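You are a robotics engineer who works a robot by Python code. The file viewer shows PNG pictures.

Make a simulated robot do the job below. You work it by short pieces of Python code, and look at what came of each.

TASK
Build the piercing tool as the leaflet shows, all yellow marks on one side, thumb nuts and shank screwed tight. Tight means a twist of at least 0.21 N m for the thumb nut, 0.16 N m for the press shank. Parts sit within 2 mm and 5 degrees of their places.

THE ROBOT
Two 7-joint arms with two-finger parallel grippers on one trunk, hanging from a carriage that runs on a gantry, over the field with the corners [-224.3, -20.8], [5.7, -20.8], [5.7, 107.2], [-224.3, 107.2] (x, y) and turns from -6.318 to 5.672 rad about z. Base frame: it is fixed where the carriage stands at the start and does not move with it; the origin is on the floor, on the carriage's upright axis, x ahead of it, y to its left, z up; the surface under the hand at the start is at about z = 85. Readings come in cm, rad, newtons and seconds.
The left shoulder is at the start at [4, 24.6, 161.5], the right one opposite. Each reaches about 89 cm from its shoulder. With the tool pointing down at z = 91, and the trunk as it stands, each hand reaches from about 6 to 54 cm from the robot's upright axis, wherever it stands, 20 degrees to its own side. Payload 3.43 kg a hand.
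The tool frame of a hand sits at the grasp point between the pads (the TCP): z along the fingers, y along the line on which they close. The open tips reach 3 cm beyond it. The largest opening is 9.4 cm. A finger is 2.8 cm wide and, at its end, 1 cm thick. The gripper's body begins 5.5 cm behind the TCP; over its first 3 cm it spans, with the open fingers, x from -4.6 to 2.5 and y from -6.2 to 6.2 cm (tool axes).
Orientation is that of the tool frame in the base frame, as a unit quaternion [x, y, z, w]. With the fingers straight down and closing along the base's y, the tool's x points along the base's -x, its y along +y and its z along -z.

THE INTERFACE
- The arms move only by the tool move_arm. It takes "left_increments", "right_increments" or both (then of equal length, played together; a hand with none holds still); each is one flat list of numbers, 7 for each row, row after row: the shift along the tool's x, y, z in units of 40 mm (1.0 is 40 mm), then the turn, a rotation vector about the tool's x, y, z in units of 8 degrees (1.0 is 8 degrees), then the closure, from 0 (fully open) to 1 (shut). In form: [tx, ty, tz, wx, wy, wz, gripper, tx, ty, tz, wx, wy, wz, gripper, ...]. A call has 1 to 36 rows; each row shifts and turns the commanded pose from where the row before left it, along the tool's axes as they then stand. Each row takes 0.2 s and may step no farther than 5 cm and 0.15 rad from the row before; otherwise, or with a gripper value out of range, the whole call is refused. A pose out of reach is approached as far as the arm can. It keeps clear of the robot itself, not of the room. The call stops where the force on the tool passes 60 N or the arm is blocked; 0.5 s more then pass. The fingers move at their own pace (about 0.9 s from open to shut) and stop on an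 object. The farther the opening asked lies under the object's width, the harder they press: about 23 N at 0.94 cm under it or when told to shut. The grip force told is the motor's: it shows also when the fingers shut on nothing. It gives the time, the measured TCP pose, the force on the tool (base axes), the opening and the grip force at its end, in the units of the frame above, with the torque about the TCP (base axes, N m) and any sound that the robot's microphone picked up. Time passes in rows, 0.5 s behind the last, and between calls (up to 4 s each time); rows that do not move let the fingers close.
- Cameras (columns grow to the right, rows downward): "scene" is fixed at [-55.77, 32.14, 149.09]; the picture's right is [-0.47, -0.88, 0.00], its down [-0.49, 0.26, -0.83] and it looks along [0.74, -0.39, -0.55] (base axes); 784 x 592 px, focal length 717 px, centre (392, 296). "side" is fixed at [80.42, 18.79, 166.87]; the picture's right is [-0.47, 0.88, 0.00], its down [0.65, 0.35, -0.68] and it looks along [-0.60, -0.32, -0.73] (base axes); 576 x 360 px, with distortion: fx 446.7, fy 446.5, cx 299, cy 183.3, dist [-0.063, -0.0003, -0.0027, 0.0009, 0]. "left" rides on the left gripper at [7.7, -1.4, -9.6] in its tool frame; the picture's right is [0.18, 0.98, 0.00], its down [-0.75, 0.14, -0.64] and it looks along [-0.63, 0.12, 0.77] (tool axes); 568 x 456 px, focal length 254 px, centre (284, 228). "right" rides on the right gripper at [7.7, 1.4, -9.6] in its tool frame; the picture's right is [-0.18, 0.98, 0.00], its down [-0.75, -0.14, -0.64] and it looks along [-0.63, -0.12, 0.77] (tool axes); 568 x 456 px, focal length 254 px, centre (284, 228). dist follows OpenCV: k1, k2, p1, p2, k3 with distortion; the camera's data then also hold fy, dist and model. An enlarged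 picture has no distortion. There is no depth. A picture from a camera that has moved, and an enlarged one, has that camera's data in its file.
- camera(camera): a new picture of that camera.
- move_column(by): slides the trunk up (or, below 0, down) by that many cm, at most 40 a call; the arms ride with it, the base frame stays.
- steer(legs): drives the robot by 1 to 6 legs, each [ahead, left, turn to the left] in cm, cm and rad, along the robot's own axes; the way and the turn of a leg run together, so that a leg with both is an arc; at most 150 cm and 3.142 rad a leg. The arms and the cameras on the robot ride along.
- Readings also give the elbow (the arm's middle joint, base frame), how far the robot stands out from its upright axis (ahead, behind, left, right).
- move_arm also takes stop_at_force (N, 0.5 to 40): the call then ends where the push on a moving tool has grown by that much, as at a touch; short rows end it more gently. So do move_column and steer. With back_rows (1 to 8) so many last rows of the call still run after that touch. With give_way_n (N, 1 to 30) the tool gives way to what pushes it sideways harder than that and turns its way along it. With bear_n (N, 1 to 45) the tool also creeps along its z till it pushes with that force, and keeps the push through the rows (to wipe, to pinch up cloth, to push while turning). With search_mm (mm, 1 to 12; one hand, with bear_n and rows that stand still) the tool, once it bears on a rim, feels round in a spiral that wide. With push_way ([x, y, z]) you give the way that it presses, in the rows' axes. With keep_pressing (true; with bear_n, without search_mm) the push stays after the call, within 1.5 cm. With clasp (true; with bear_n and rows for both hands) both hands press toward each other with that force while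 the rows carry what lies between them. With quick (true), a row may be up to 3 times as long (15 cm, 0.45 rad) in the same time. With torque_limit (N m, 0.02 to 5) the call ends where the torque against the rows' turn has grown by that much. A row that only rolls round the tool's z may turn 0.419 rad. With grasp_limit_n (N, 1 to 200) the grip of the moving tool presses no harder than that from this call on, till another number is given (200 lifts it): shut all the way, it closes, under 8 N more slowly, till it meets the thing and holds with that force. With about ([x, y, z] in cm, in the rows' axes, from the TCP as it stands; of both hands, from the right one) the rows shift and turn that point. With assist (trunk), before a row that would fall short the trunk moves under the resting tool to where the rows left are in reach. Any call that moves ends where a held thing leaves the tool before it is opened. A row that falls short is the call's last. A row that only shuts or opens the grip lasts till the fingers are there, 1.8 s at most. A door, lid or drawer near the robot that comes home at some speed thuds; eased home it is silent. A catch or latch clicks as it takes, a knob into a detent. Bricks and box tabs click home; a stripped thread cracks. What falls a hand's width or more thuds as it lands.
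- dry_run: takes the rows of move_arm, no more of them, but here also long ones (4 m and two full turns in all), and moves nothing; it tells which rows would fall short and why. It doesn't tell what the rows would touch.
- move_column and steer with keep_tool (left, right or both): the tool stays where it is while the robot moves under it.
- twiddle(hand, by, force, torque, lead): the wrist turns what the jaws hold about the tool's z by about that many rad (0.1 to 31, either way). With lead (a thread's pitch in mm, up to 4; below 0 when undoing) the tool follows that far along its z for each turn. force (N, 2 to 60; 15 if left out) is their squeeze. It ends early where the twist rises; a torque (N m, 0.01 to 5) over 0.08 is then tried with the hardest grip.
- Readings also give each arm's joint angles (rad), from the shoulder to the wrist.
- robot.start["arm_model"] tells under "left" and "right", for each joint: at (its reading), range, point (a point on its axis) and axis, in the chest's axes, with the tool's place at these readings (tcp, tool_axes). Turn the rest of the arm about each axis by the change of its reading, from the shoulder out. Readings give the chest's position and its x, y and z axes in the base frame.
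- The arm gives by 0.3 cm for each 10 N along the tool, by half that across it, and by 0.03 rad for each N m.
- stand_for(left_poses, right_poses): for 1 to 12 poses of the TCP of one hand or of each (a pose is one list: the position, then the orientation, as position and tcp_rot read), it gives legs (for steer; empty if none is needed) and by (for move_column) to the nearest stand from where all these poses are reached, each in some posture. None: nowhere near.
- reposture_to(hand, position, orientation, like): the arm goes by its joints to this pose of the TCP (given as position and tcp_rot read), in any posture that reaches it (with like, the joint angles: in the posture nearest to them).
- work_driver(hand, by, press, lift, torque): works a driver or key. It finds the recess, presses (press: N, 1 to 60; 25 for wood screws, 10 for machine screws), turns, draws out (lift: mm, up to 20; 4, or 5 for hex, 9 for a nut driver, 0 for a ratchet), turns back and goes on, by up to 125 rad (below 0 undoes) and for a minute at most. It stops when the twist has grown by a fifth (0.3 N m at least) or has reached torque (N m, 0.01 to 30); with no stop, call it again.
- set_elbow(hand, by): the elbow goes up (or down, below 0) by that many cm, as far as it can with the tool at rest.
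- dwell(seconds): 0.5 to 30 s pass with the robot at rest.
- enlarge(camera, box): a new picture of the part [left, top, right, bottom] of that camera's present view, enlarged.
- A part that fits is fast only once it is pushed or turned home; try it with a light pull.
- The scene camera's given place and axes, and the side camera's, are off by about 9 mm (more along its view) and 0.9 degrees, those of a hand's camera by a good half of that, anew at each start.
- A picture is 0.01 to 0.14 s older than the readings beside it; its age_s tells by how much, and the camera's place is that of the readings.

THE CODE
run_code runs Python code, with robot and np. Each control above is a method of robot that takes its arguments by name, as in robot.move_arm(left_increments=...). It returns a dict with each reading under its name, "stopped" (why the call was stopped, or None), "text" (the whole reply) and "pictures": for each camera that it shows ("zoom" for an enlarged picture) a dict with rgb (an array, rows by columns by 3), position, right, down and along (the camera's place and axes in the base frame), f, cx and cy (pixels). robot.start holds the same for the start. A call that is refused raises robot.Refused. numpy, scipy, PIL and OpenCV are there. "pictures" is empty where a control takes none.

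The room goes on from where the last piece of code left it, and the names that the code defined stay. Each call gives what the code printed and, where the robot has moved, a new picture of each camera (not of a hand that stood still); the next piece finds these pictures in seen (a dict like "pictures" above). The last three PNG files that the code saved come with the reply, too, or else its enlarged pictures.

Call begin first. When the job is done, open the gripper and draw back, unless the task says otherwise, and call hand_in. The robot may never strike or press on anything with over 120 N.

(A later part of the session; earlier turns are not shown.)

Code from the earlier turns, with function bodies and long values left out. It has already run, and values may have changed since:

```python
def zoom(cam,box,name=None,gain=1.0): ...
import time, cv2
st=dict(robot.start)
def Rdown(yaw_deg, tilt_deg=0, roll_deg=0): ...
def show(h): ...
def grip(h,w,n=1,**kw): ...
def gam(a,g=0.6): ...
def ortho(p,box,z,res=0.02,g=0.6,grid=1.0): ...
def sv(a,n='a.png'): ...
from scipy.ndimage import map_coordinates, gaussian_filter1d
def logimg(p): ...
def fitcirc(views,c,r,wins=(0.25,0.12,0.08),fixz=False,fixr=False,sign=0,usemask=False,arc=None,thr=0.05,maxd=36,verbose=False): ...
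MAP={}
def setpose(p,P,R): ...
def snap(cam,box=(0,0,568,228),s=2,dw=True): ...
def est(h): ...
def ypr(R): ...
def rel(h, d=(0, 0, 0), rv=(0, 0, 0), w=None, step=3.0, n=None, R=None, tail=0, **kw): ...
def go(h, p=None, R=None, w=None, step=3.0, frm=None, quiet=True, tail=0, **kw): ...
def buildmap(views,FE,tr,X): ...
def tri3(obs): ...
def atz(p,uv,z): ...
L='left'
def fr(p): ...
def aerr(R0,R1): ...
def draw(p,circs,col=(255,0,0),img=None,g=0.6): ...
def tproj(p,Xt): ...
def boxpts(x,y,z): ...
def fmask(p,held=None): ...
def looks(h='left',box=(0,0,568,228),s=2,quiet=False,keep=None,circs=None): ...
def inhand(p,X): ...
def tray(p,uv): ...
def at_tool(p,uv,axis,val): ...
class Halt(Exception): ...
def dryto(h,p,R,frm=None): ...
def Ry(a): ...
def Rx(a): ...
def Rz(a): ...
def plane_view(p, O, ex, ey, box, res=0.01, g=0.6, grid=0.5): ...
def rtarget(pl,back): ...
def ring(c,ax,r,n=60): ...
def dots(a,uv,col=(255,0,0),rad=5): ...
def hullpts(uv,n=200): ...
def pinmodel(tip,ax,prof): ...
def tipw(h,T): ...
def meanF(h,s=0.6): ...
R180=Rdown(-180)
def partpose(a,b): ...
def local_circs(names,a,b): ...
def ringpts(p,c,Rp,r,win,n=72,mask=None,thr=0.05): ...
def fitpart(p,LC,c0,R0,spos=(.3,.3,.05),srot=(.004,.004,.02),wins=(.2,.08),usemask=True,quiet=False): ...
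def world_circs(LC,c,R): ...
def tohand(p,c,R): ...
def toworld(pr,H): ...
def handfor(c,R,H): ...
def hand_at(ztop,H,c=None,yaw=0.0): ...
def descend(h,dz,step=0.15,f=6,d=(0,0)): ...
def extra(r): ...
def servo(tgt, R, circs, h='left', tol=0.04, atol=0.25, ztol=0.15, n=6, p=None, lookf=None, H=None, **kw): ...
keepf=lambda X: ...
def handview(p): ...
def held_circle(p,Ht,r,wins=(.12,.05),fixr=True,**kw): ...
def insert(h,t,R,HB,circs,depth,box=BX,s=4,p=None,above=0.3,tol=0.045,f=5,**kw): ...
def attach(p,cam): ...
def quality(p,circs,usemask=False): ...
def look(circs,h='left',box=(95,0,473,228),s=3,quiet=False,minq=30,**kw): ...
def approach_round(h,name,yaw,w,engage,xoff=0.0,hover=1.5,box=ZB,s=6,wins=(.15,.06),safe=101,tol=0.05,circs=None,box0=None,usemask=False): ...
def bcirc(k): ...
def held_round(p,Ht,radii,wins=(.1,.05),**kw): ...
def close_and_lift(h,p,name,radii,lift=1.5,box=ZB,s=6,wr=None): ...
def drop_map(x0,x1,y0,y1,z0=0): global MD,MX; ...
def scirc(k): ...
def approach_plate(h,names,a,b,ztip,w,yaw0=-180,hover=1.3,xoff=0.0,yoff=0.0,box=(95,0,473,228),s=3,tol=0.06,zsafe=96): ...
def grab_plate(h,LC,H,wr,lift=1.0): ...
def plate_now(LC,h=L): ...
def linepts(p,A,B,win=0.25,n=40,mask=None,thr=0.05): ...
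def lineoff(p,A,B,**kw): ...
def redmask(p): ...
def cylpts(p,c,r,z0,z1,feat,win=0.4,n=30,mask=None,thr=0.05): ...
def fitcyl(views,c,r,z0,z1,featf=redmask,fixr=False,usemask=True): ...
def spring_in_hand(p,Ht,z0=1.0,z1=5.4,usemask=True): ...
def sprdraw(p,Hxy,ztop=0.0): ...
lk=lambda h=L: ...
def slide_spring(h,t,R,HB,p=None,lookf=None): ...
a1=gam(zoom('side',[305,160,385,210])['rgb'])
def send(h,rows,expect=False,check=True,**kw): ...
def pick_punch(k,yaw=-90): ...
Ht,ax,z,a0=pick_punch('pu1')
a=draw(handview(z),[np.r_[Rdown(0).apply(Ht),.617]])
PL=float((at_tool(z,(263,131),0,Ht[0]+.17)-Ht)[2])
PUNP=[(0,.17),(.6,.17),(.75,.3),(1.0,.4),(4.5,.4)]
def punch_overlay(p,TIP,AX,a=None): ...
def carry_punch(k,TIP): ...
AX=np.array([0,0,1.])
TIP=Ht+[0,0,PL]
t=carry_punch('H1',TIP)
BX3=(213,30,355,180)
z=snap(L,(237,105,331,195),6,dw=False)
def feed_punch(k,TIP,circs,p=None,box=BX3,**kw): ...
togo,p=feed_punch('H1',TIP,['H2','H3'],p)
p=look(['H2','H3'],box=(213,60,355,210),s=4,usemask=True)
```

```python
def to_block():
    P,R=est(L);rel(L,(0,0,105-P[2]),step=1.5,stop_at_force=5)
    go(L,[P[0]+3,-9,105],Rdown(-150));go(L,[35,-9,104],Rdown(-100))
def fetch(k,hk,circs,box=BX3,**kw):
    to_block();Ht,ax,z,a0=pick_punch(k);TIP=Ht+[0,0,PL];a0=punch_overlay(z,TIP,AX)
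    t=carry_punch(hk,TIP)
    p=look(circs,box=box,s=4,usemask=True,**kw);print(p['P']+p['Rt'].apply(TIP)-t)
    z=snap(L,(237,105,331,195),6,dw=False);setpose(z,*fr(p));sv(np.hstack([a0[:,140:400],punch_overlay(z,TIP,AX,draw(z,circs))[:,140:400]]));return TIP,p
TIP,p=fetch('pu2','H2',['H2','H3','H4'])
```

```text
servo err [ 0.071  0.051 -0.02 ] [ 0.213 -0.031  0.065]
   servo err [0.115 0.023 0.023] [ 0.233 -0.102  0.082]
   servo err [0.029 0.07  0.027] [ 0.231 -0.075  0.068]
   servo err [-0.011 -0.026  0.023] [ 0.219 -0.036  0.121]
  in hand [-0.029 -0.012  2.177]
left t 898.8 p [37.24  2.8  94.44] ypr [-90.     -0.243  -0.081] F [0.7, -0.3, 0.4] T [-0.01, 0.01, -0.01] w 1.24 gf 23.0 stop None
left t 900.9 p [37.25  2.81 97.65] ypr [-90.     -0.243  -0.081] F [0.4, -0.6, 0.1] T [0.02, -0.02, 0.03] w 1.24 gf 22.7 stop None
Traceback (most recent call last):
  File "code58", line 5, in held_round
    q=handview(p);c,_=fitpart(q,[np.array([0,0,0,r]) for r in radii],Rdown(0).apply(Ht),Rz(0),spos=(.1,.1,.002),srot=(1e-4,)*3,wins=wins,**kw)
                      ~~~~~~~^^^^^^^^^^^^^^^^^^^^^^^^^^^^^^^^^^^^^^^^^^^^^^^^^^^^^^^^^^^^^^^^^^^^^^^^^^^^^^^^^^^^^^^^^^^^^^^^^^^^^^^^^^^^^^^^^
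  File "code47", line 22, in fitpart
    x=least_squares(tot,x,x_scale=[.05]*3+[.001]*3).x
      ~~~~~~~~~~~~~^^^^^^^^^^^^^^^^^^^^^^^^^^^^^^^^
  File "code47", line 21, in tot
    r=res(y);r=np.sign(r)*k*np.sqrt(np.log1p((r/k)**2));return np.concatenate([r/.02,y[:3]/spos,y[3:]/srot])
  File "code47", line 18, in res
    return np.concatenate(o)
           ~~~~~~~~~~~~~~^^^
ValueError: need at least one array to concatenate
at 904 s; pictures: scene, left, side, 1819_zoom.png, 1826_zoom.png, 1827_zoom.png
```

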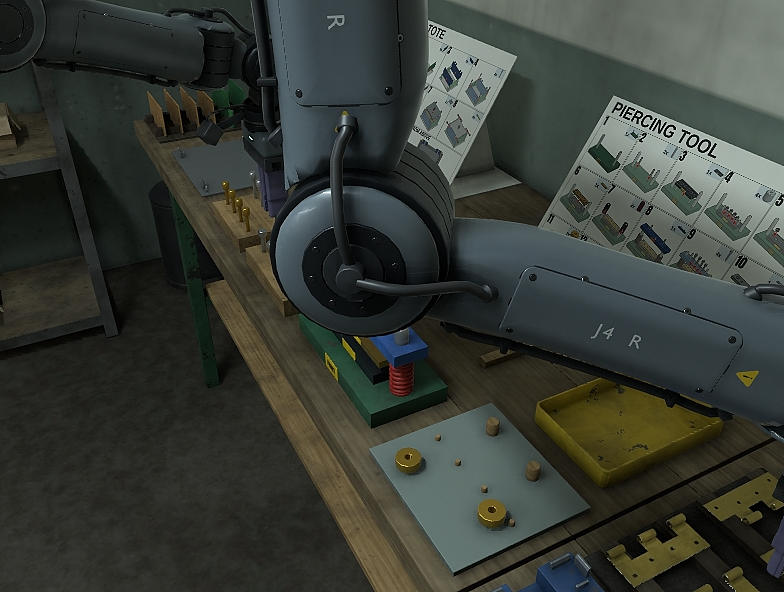

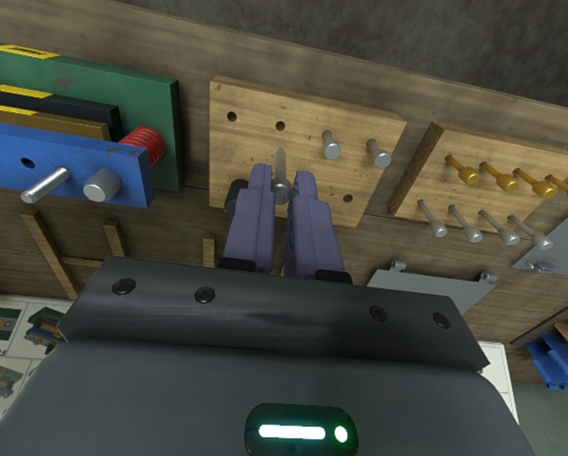

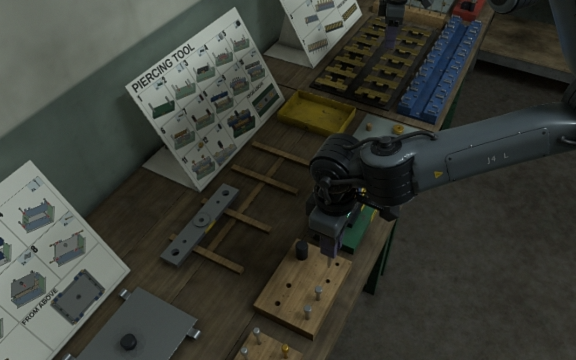

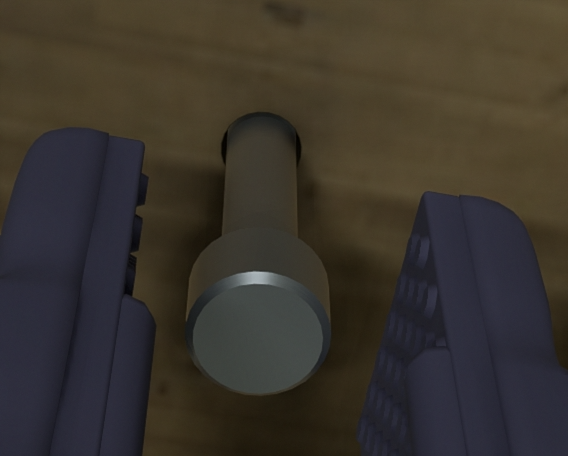

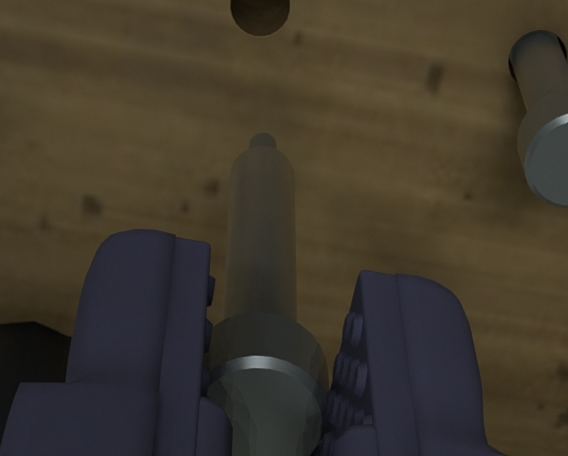

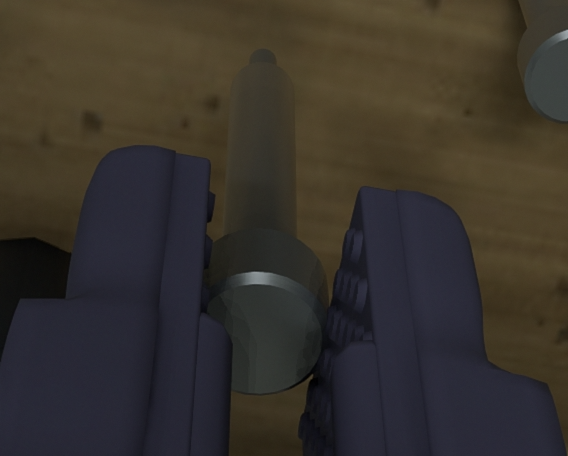

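```python
def punch_tip(z,Ht):
    TIP=np.array([Ht[0],-0.02,Ht[2]+PL]);uv=tproj(z,TIP+[.17,0,0]);u,v=int(round(uv[0])),int(round(uv[1]))
    a=logimg(z);f=(a[...,0]-a[...,2])[v-30:v+12,u-3:u+4].mean(1);g=-gaussian_filter1d(f,1.5,order=1,mode='nearest');k=int(g.argmax())
    X=at_tool(z,(u,v-30+k),2,TIP[2]);TIP[0]=X[0]-.17;print('  tip',TIP,'px off',k-30,'edge %.3f'%g[k]);return TIP
def pick_punch(k,yaw=-90):
    go(L,[MAP[k][0],-1,103],Rdown(yaw),w=2.5)
    p=approach_round(L,k,yaw,2.5,0.78,wins=(.15,.06),safe=None,hover=1.2,tol=0.06)
    Ht=inhand(p,MAP[k][:3])
    grip(L,0,2);show(L);assert 1.15<st['left_grip_width']<1.45
    rel(L,(0,0,3.2),step=0.4,stop_at_force=6)
    rel(L,(0,0,4.8),step=1.2,stop_at_force=6)
    z=snap(L,(237,125,331,215),6);return Ht,z
def bring(Ht,z,hk,circs,box=BX3,**kw):
    TIP=punch_tip(z,Ht);a0=punch_overlay(z,TIP,AX);assert abs(TIP[0]-Ht[0])<0.2
    t=carry_punch(hk,TIP)
    p=look(circs,box=box,s=4,usemask=True,**kw);print(p['P']+p['Rt'].apply(TIP)-t)
    z=snap(L,(237,105,331,195),6,dw=False);setpose(z,*fr(p));sv(np.hstack([a0[:,140:400],punch_overlay(z,TIP,AX,draw(z,circs))[:,140:400]]));return TIP,p
z=snap(L,(237,125,331,215),6)
TIP,p=bring(np.array([-0.029,-0.012,2.177]),z,'H2',['H2','H3','H4'])
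```

```text
tip [ 0.029 -0.02   8.762] px off -4 edge 0.060
tip [13.588 -9.065 98.524]
  loc 3 circles, inl 215/216 corr [ 0.02  -0.005  0.064] [-0.002  0.003  0.   ] -> P [ 13.977  -1.628 106.31 ] ypr [179.975  -0.205  -0.2  ]
[0.194 0.144 2.513]
at 912 s; pictures: scene, left, side, a.png
```

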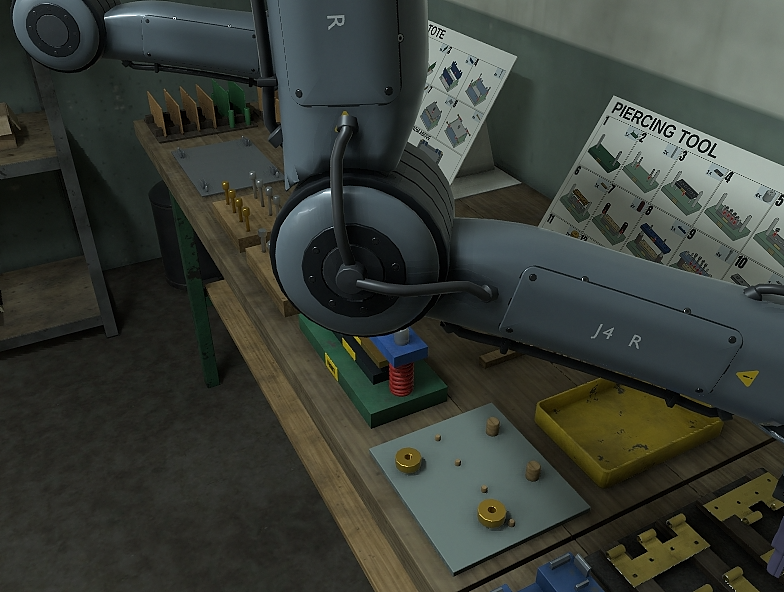

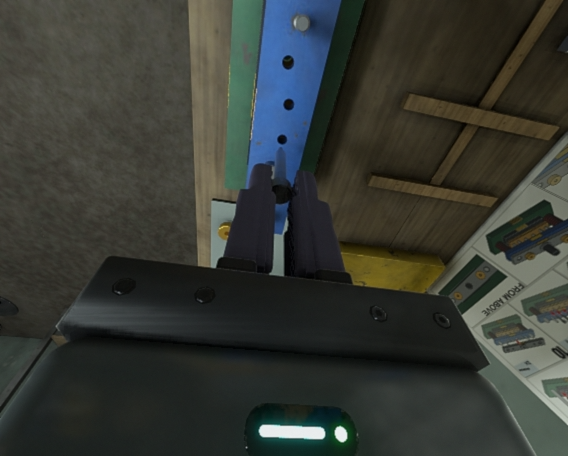

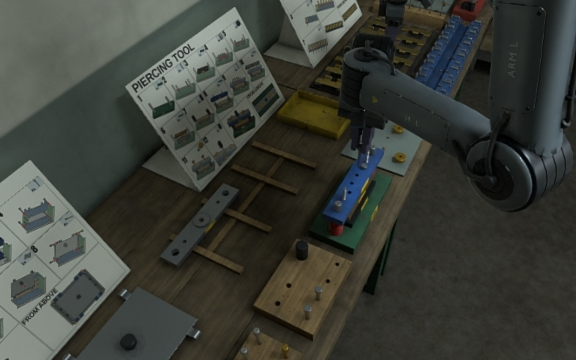

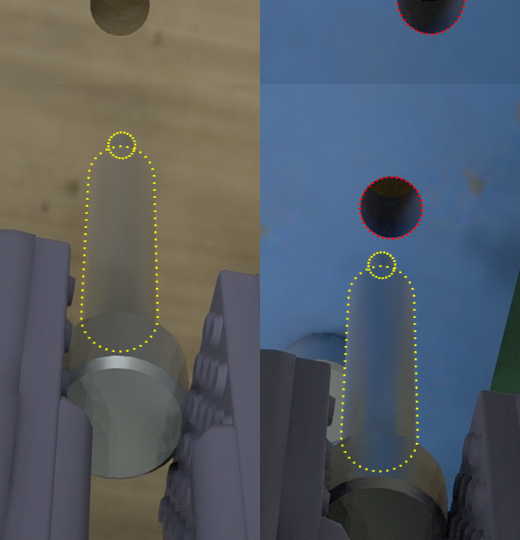

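```python
togo,p=feed_punch('H2',TIP,['H3','H4'],p)
assert togo<0.3
grip(L,2.2,2);rel(L,(0,0,1.5),step=.5,stop_at_force=3)
p=look(['H3','H4'],box=(213,0,355,210),s=4,usemask=True);Wst=[p]
a1=draw(p,[np.r_[MAP['H2'][:2],95.94,.617]])[560:]
rel(L,(2,0,4),step=1.5,stop_at_force=5);p=look(['H3','H4'],box=(213,0,355,210),s=4,usemask=True);Wst.append(p)
print(fitcirc(Wst,[21.58,-1.43,98.6],.3,wins=(.08,.04)),fitcirc(Wst,[21.58,-1.43,98.5],.4,wins=(.06,.04)))
sv(np.hstack([a1[:280],cv2.resize(ortho(p,(20,23,-3,0),98.6,0.01,grid=.5),(280,280))]),'b.png')
to_block();Ht,z=pick_punch('pu3');TIP,p=bring(Ht,z,'H3',['H3','H4'])
```

```text
servo err [-0.194 -0.144 -2.013] [-0.2   -0.205  0.025]
   servo err [0.146 0.115 0.184] [-0.238 -0.144  0.005]
   servo err [-0.043 -0.012 -0.036] [-0.196 -0.113  0.051]
  down: stop False P [ 13.837  -1.768 102.264] ypr [179.983  -0.208  -0.206] F [-0.1 -0.1  0.4] T [0.01, 0.0, 0.03]
   tip [ 0.022  0.059 -1.524] to go 4.16
  down: stop False P [ 13.843  -1.804 100.429] ypr [179.96   -0.157  -0.211] F [ 0.4 -0.1 -1.3] T [0.01, 0.01, -0.02]
   tip [ 0.078 -0.013 -3.376] to go 2.31
  down: stop False P [13.771 -1.863 99.207] ypr [179.957   0.041  -0.192] F [2.1 0.2 0.8] T [0.03, -0.08, 0.01]
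   tip [ 0.002 -0.026 -4.588] to go 1.10
   >> stopped in row 10 (left hand): the force on the 
  down: stop True P [13.754 -1.785 98.439] ypr [179.97    0.052  -0.265] F [3.6 0.1 0.7] T [0.03, -0.11, 0.03]
   tip [ 0.063 -0.011 -5.361] to go 0.32
Traceback (most recent call last):
  File "code100", line 3, in <module>
    assert togo<0.3
           ^^^^^^^^
AssertionError
at 931 s; pictures: scene, left, side, 1879_zoom.png, 1885_zoom.png, 1886_zoom.png
```

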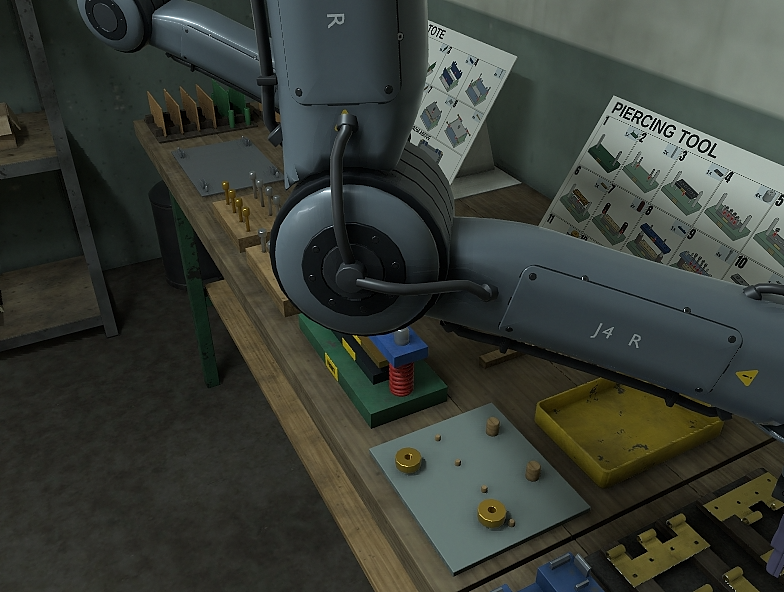

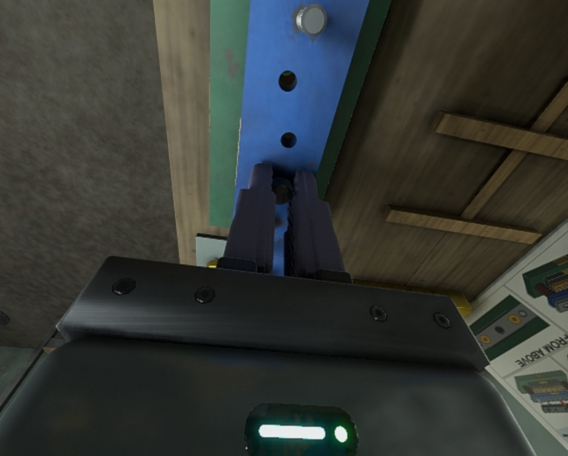

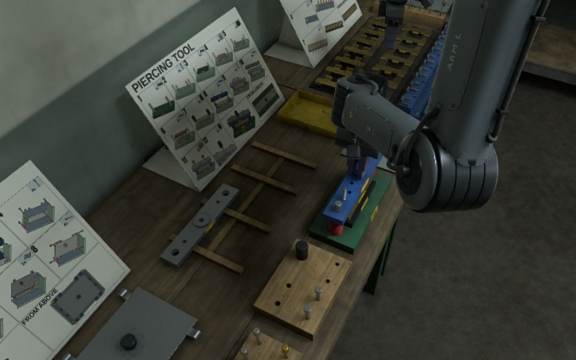

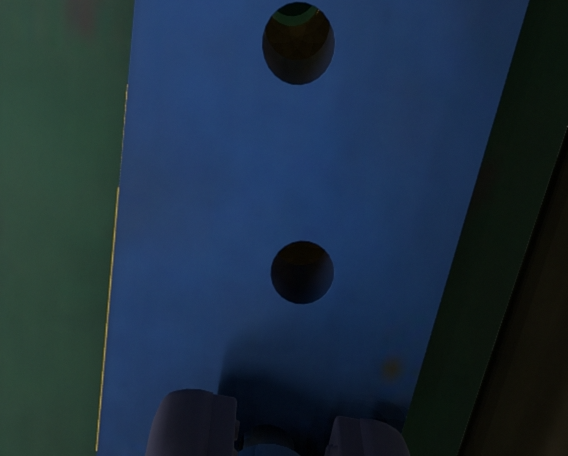

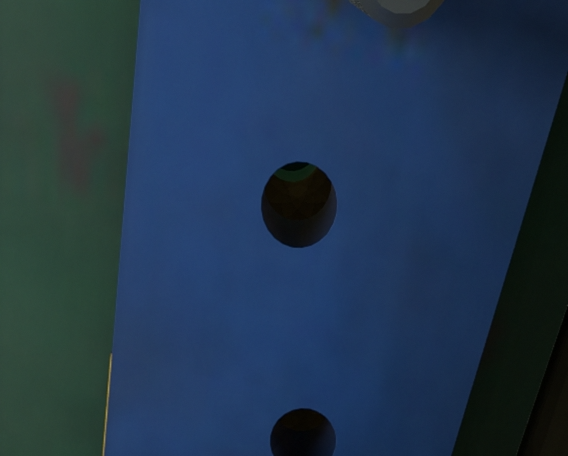

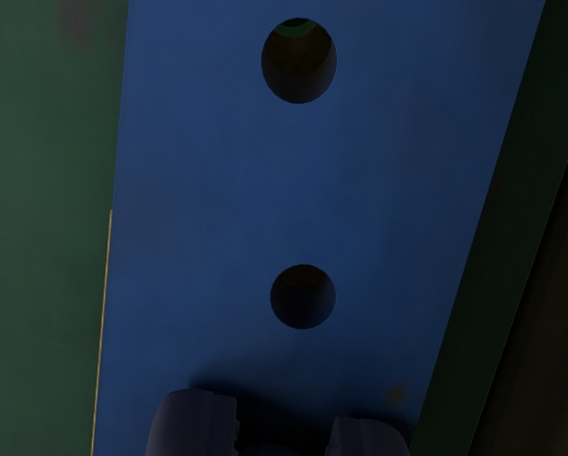

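```python
grip(L,2.2,2);rel(L,(0,0,1.5),step=.5,stop_at_force=3)
p=look(['H3','H4'],box=(213,0,355,230),s=4,usemask=True);Wst=[p]
rel(L,(2,0,4),step=1.5,stop_at_force=5);p=look(['H3','H4'],box=(213,0,355,230),s=4,usemask=True);Wst.append(p)
go(L,[14,-6,104.5],Rdown(-110));p=look(['H3','H4'],box=(150,0,430,114),s=4,usemask=True);Wst.append(p)
print(fitcirc(Wst,[21.58,-1.43,98.6],.3,wins=(.08,.04)),fitcirc(Wst,[21.58,-1.43,98.5],.4,wins=(.06,.04)))
for k in('H1','H2'): print(k,fitcirc(Wst,[*MAP[k][:2],95.96],.617,wins=(.07,.04),usemask=True))
sv(np.vstack([ortho(w,(7,23,-3,0.5),95.96,0.02) for w in Wst]))
```

```text
loc 2 circles, inl 144/144 corr [ 0.003  0.071 -0.003] [0.005 0.    0.001] -> P [13.727 -1.816 99.95 ] ypr [-179.997   -0.197    0.275]
  loc 2 circles, inl 144/144 corr [0.023 0.083 0.   ] [ 0.011 -0.002  0.003] -> P [ 15.73   -1.848 103.982] ypr [179.957  -0.202   0.315]
  loc 2 circles, inl 144/144 corr [ 0.045 -0.02   0.009] [-0.001 -0.008 -0.003] -> P [ 14.014  -5.9   104.46 ] ypr [-110.02     0.276   -0.099]
(array([21.567, -1.43 , 98.654,  0.295]), (148, 155, 0.0017)) (array([21.567, -1.433, 98.471,  0.395]), (187, 192, 0.0031))
H1 (array([11.08 , -1.139, 95.945,  0.68 ]), (115, 116, 0.0071))
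H2 (array([13.762, -1.744, 95.982,  0.676]), (184, 191, 0.0066))
at 939 s; pictures: scene, left, side, a.png
```

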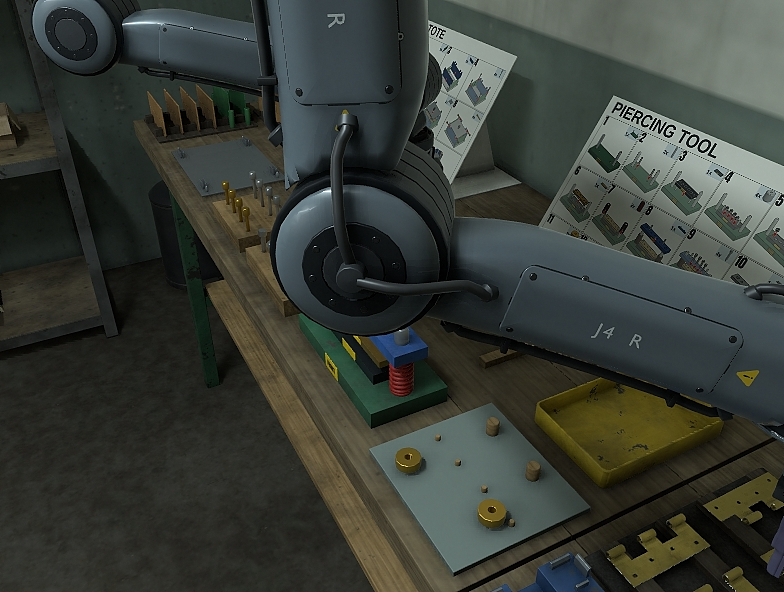

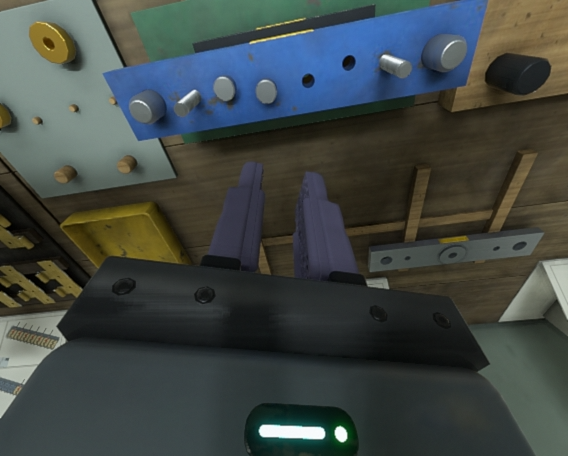

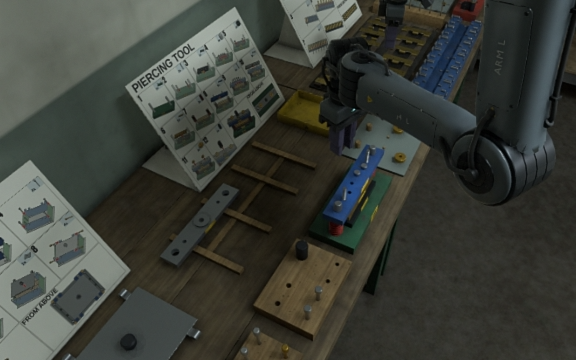

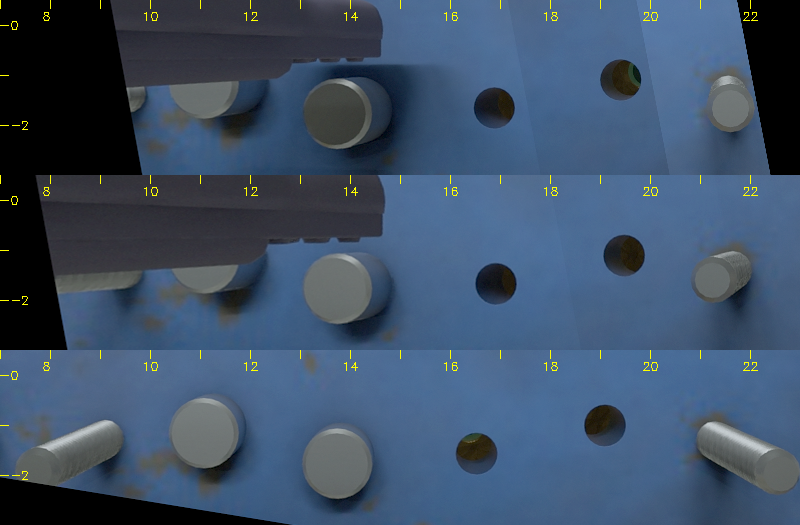

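```python
print({k:(np.round(v,3).tolist() if v is not None else None) for k,v in MAP.items()})
sv(robot.camera(camera='left')['pictures']['left']['rgb'],'a.png')
sv(robot.camera(camera='side')['pictures']['side']['rgb'],'b.png')
```

```text
{'dh1': [9.097, -1.383, 87.434, 0.547], 'dh2': [21.283, -1.388, 87.448, 0.543], 'pil1': [5.563, -1.398, 97.137, 0.65], 'pil2': [24.762, -1.346, 97.108, 0.68], 'die_a': [6.092, -19.363, 87.762, 0.554], 'die1': [8.091, -19.066, 87.759, 0.836], 'die2': [10.788, -19.666, 87.758, 0.836], 'die3': [13.585, -19.664, 87.763, 0.837], 'die4': [16.282, -19.063, 87.769, 0.836], 'die_b': [18.281, -19.362, 87.768, 0.551], 'st_a': [0.811, -27.341, 87.162, 0.55], 'st1': [2.784, -26.921, 87.153, 0.452], 'st3': [8.301, -27.168, 87.147, 0.448], 'st4': [10.953, -26.387, 87.161, 0.446], 'st_b': [12.967, -26.559, 87.161, 0.544], 'bl_a': [26.666, -22.88, 87.772, 0.932], 'bl1': [32.164, -22.747, 87.771, 0.435], 'bl2': [34.838, -23.423, 87.777, 0.434], 'bl3': [37.628, -23.505, 87.787, 0.435], 'bl4': [40.337, -22.986, 87.791, 0.436], 'bl_b': [45.814, -23.452, 87.793, 0.933], 'gr_a': [26.557, -29.352, 87.38, 0.928], 'gr1': [29.751, -29.347, 87.391, 0.469], 'gr_b': None, 'grc': [36.14, -29.355, 87.78, 0.628], 'dow1': [41.643, -3.901, 91.325, 0.368], 'dow2': [46.139, -3.904, 91.318, 0.371], 'shank': [34.118, -4.923, 91.795, 1.147], 'pu3': [41.648, 2.58, 91.96, 0.617], 'pu4': [46.145, 2.578, 91.96, 0.617], 'pu1': [32.665, 2.585, 91.96, 0.617], 'pu2': [37.156, 2.582, 91.96, 0.617], 'st2': [5.509, -27.343, 87.157, 0.452], 'gr2': None, 'dh1top': [9.09, -1.4, 91.94, 0.355], 'dh2top': [21.285, -1.138, 91.94, 0.355], 'D1': [11.089, -1.047, 89.076, 0.837], 'D2': [13.782, -1.635, 89.068, 0.839], 'D3': [16.576, -1.622, 89.071, 0.838], 'D4': [19.27, -1.011, 89.058, 0.839],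 'b1': [-0.795, -6.32, 87.186, 0.72], 'b1h': [-0.798, -6.382, 87.331, 0.193], 'b2': [-9.034, -6.171, 87.188, 0.755], 'b2h': [-9.078, -6.19, 87.321, 0.192], 'b3': [2.638, -10.204, 86.36, 0.771], 'b3h': [2.642, -10.221, 86.531, 0.192], 'b4': [1.343, -20.283, 86.613, 0.556], 'b4h': [0.925, -20.925, 86.53, 0.19], 'B1': [11.084, -1.06, 89.045, 0.193], 'B2': [13.779, -1.681, 89.05, 0.193], 'B3': [16.584, -1.618, 89.053, 0.194], 'B4': [19.303, -1.0, 89.058, 0.192], 's1': [-1.145, -15.055, 85.78, 0.535], 's2': [-9.905, 4.56, 86.57, 0.535], 'n1': [-4.899, 3.337, 87.265, 0.464], 'n2': [-15.59, -0.822, 87.244, 0.442], 'S1': [11.11, -1.135, 90.783, 0.447], 'S2': [13.817, -1.714, 90.802, 0.447], 'S3': [16.613, -1.689, 90.807, 0.449], 'S4': [19.3, -1.068, 90.824, 0.448], 'H1': [11.084, -1.117, 95.025, 0.437], 'H2': [13.78, -1.721, 95.036, 0.437], 'H3': [16.576, -1.726, 95.041, 0.437], 'H4': [19.273, -1.131, 95.047, 0.437]}
at 939 s; pictures: a.png, b.png
```

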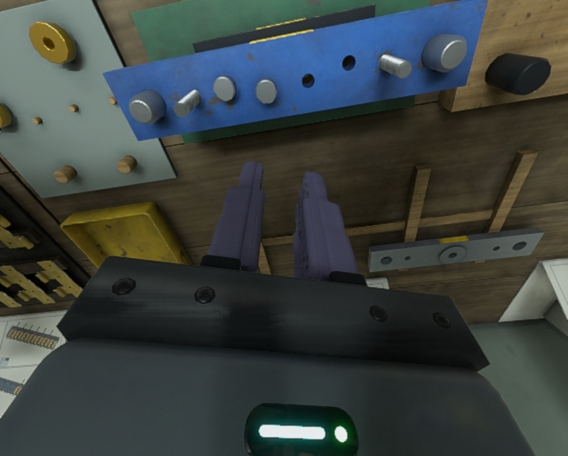

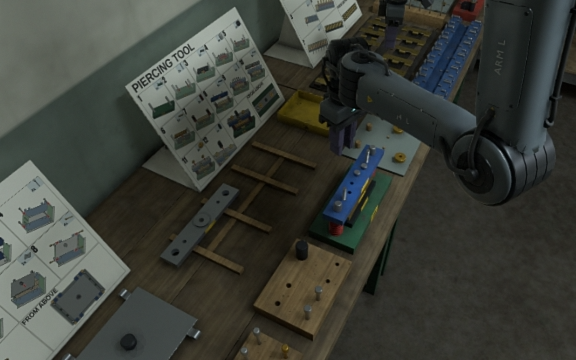

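```python
MAP['stud2']=np.array([21.567,-1.43,98.654,.295])
to_block()
Ht,z=pick_punch('pu3')
sv(gam(z['rgb'],.6))
```

```text
servo err [-0.093  0.085 -0.088] [ 0.166  0.051 -0.092]
   servo err [-0.007  0.029  0.015] [ 0.18   0.076 -0.125]
   servo err [-0.007 -0.005 -0.013] [ 0.108  0.099 -0.109]
  in hand [-0.007 -0.005  2.233]
left t 953.1 p [41.66  2.81 94.2 ] ypr [-90.     -0.162   0.   ] F [0.1, -0.1, -1.2] T [-0.01, 0.0, 0.0] w 1.26 gf 23.0 stop None
at 958 s; pictures: scene, left, side, a.png
```

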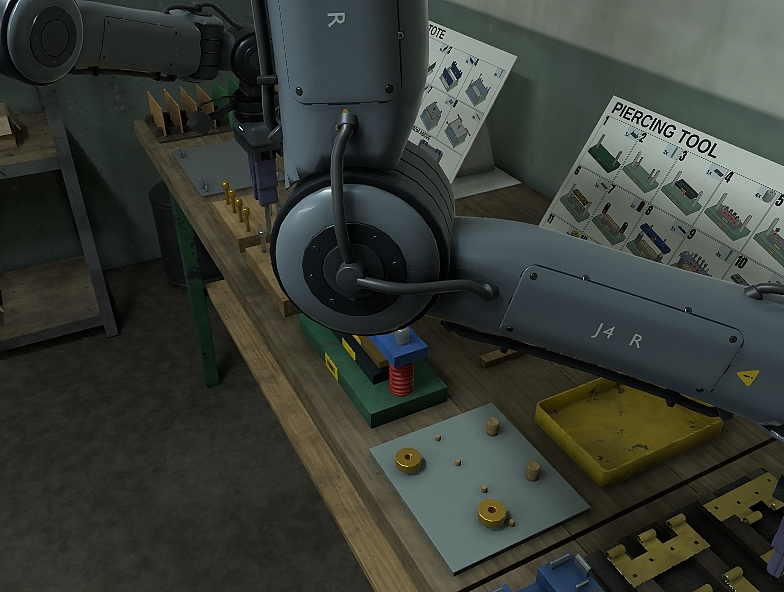

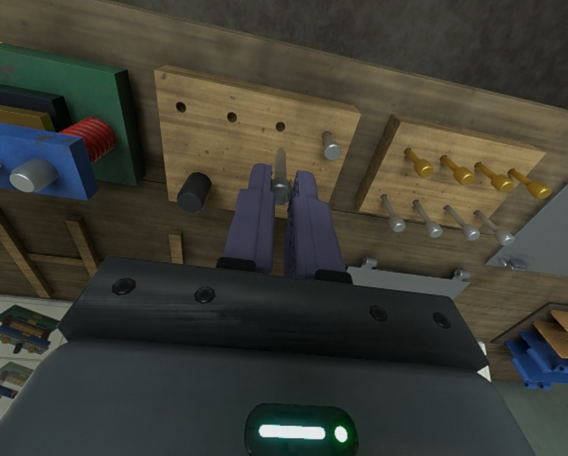

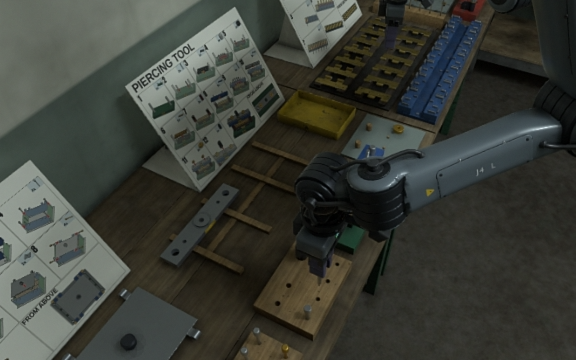

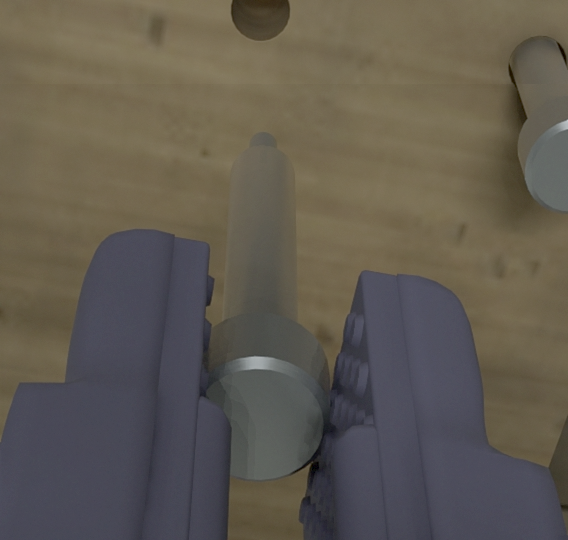

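```python
TIP,p=bring(Ht,z,'H3',['H3','H4'])
x,q=fitcirc([p],MAP['stud2'][:3],.295,wins=(.15,.06),fixz=True,fixr=True,usemask=True);print(x,q)
sv(draw(p,['H3','H4','stud2']),'b.png')
```

```text
tip [ 0.006 -0.02   8.818] px off -1 edge 0.069
tip [16.582 -9.02  98.291]
  loc 2 circles, inl 144/144 corr [ 0.045  0.061 -0.002] [ 0.01  -0.007  0.003] -> P [ 16.606  -1.733 106.388] ypr [-179.919   -0.096   -0.111]
[0.022 0.03  2.529]
[21.572 -1.434 98.654  0.295] (72, 72, 0.0011)
at 966 s; pictures: scene, left, side, a.png, b.png
```

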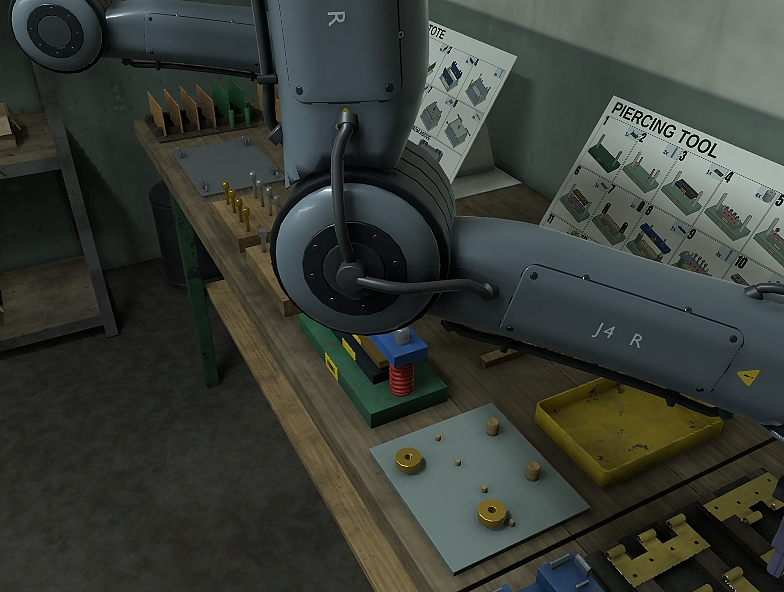

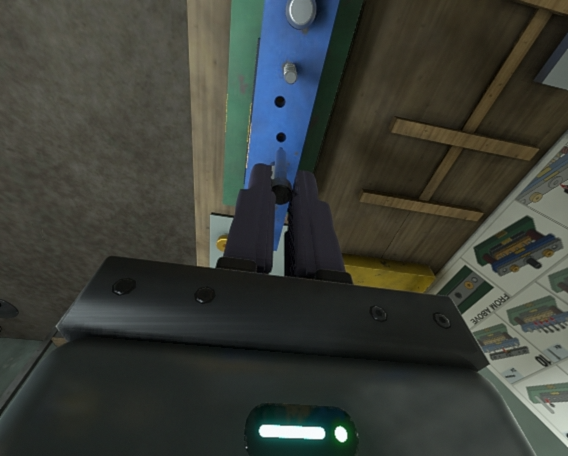

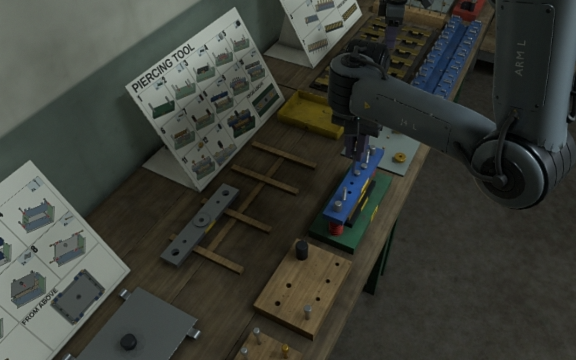

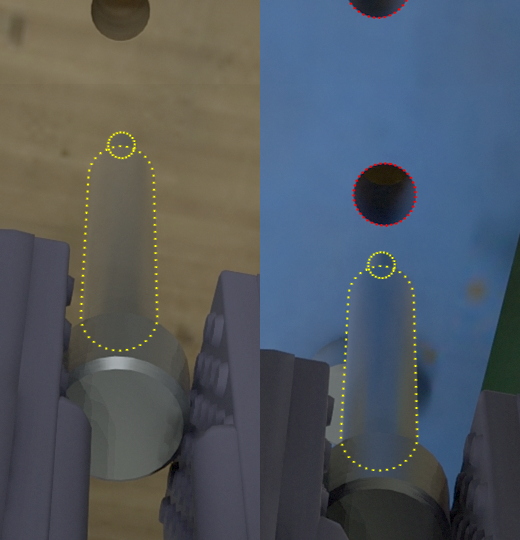

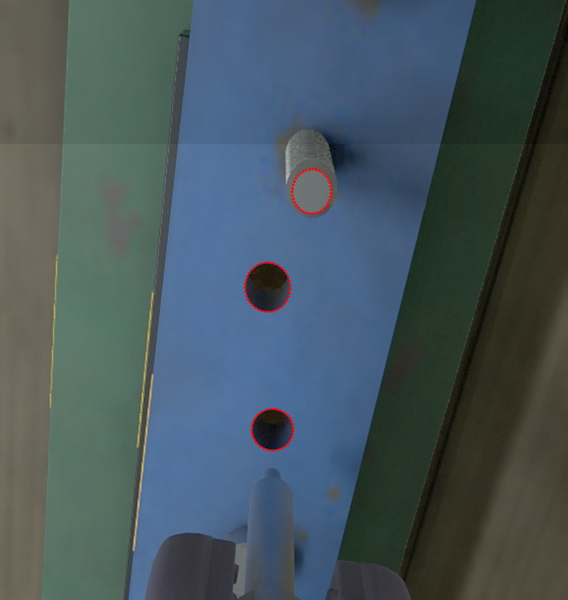

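```python
togo,p=feed_punch('H3',TIP,['H4','stud2'],p)
sv(draw(p,['H4','stud2']))
```

```text
servo err [-0.022 -0.03  -2.029] [-0.111 -0.096 -0.081]
   servo err [ 0.016 -0.068  0.018] [-0.139 -0.127 -0.068]
   servo err [0.063 0.019 0.016] [-0.168 -0.085 -0.114]
   servo err [-0.072 -0.02   0.039] [-0.139 -0.031 -0.101]
   servo err [ 0.019 -0.007  0.072] [-0.145 -0.095 -0.1  ]
  down: stop False P [ 16.537  -1.775 102.158] ypr [-179.897   -0.034   -0.135] F [-0.1  1.1  0.1] T [-0.02, -0.02, 0.02]
   tip [-0.062  0.011 -1.721] to go 3.96
  down: stop False P [ 16.585  -1.765 100.283] ypr [-179.918    0.189   -0.002] F [-0.5 -0.6 -0.9] T [0.04, 0.03, -0.02]
   tip [ 0.018 -0.033 -3.576] to go 2.11
  down: stop False P [16.588 -1.816 99.066] ypr [-179.926    0.13     0.015] F [-0.5  0.4  0.2] T [-0.04, 0.0, -0.01]
   tip [ 0.045 -0.032 -4.811] to go 0.87
  down: stop False P [16.58  -1.782 98.297] ypr [-179.851    0.198    0.008] F [ 0.1 -0.5 -0.2] T [0.03, -0.01, 0.0]
   tip [ 0.019  0.015 -5.566] to go 0.12
at 985 s; pictures: scene, left, side, a.png
```

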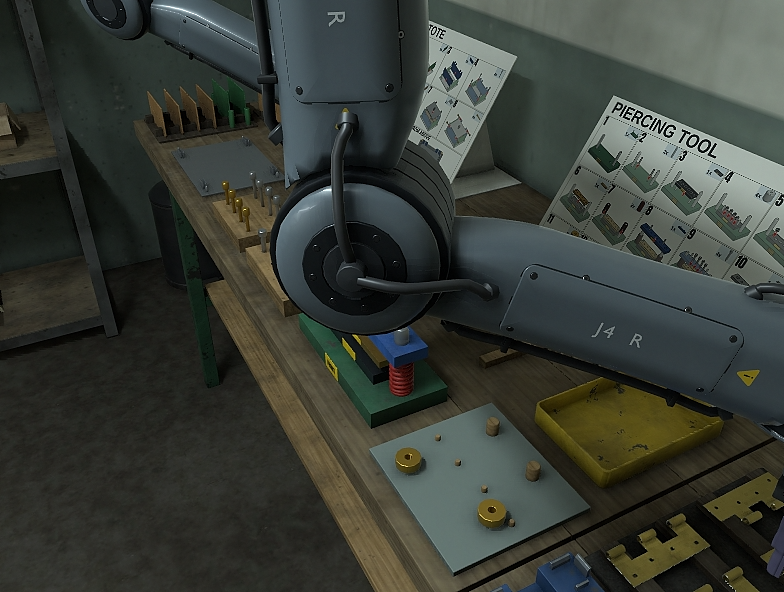

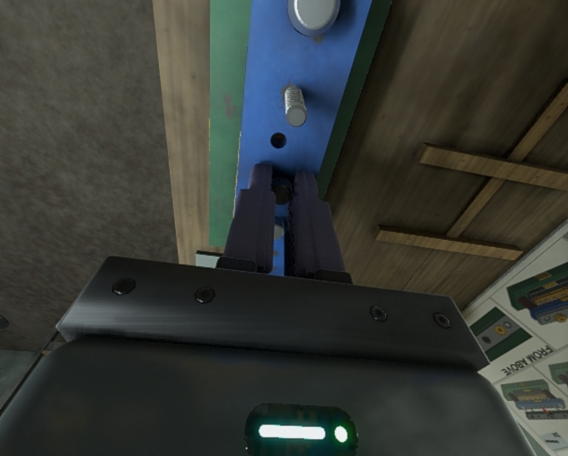

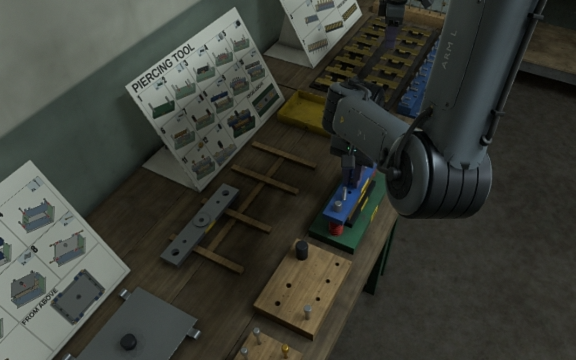

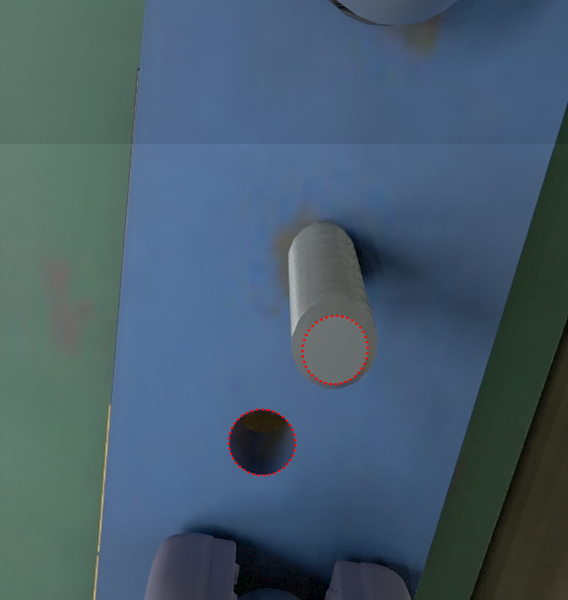

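```python
grip(L,2.2,2); rel(L,(0,0,1.5),step=.5,stop_at_force=3)
p=look(['H4','stud2'],box=(213,30,355,220),s=4,usemask=True)
x,q=fitcirc([p],[*MAP['H3'][:2],95.96],.617,wins=(.15,.06),fixz=True,fixr=True,usemask=True);print(x,q)
a=draw(p,['H4','stud2',np.r_[MAP['H3'][:2],95.96,.617]])
to_block()
Ht,z=pick_punch('pu4')
sv(a);sv(gam(z['rgb'],.6),'b.png')
```

```text
loc 2 circles, inl 105/136 corr [-0.027 -0.015 -0.005] [-0.009  0.003  0.005] -> P [16.499 -1.706 99.631] ypr [-179.937    0.169    0.007]
[16.511 -1.723 95.96   0.617] (71, 72, 0.0028)
   servo err [0.035 0.08  0.155] [-0.059  0.518  0.157]
   servo err [-0.038 -0.03  -0.085] [ 0.145 -0.122 -0.413]
   servo err [ 0.023 -0.023  0.051] [-0.321  0.063  0.138]
   servo err [ 0.031  0.104 -0.014] [-0.29   0.058  0.116]
   servo err [-0.019 -0.002 -0.028] [-0.227  0.059  0.082]
  in hand [ 0.001 -0.018  2.248]
left t 1005.8 p [46.23  2.76 94.23] ypr [-90.162   0.324  -0.   ] F [-0.5, -0.3, 0.0] T [0.0, 0.02, -0.02] w 1.26 gf 23.2 stop None
at 1011 s; pictures: scene, left, side, a.png, b.png
```

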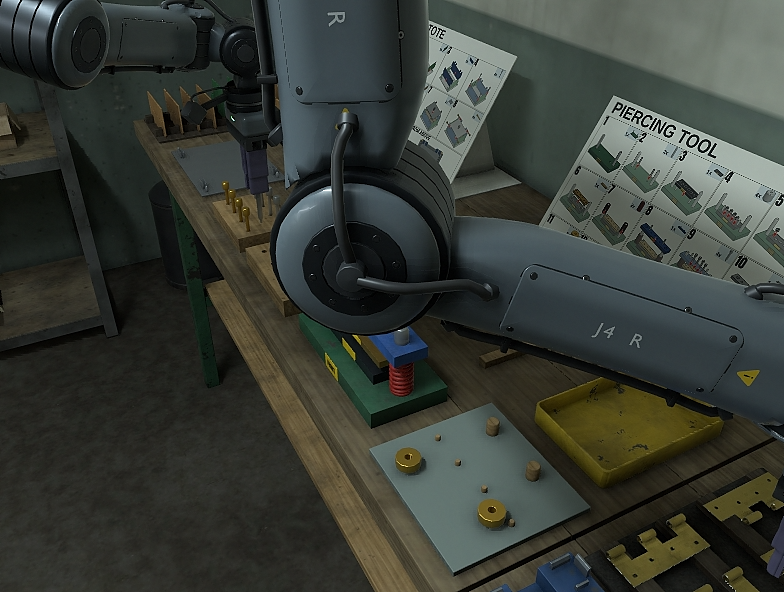

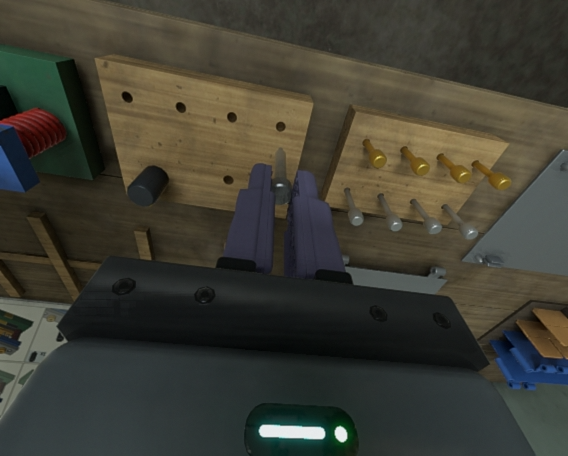

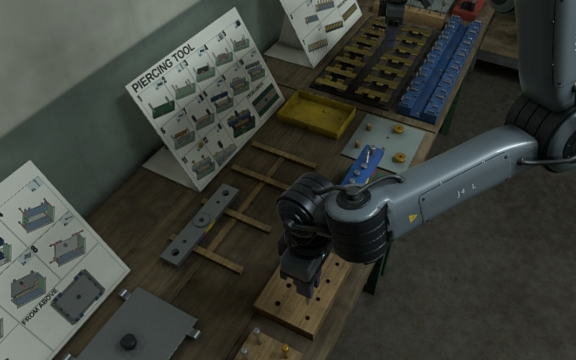

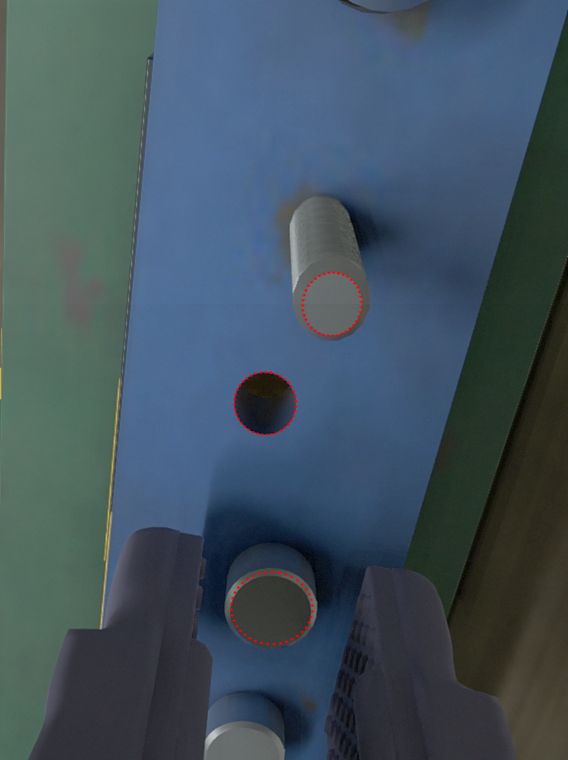

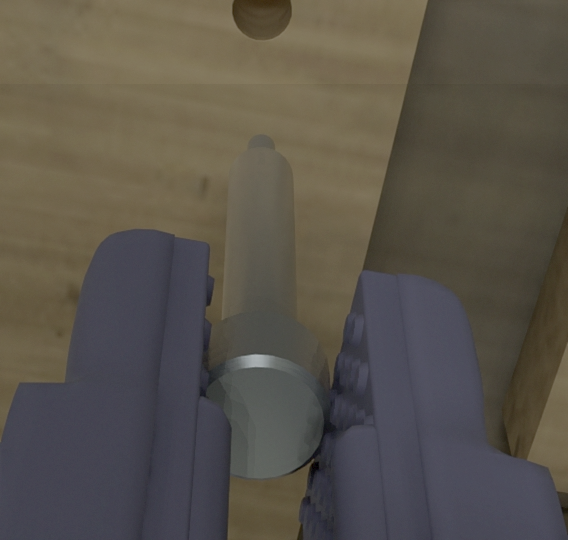

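```python
TIP,p=bring(Ht,z,'H4',['H4','stud2'])
x,q=fitcirc([p],[24.79,-1.39,97.108],.68,wins=(.15,.06),fixz=True,usemask=True);print(x,q)
sv(draw(p,['H4','stud2',x]),'b.png')
```

```text
tip [-0.025 -0.02   8.833] px off 2 edge 0.057
tip [19.205 -8.916 98.396]
  loc 2 circles, inl 108/135 corr [ 0.035 -0.004 -0.001] [-0.004  0.003  0.003] -> P [ 19.019  -1.031 106.362] ypr [179.886  -0.155  -0.177]
[-0.303  0.147  2.482]
[24.767 -1.443 97.108  0.64 ] (57, 68, 0.0093)
at 1019 s; pictures: scene, left, side, a.png, b.png
```

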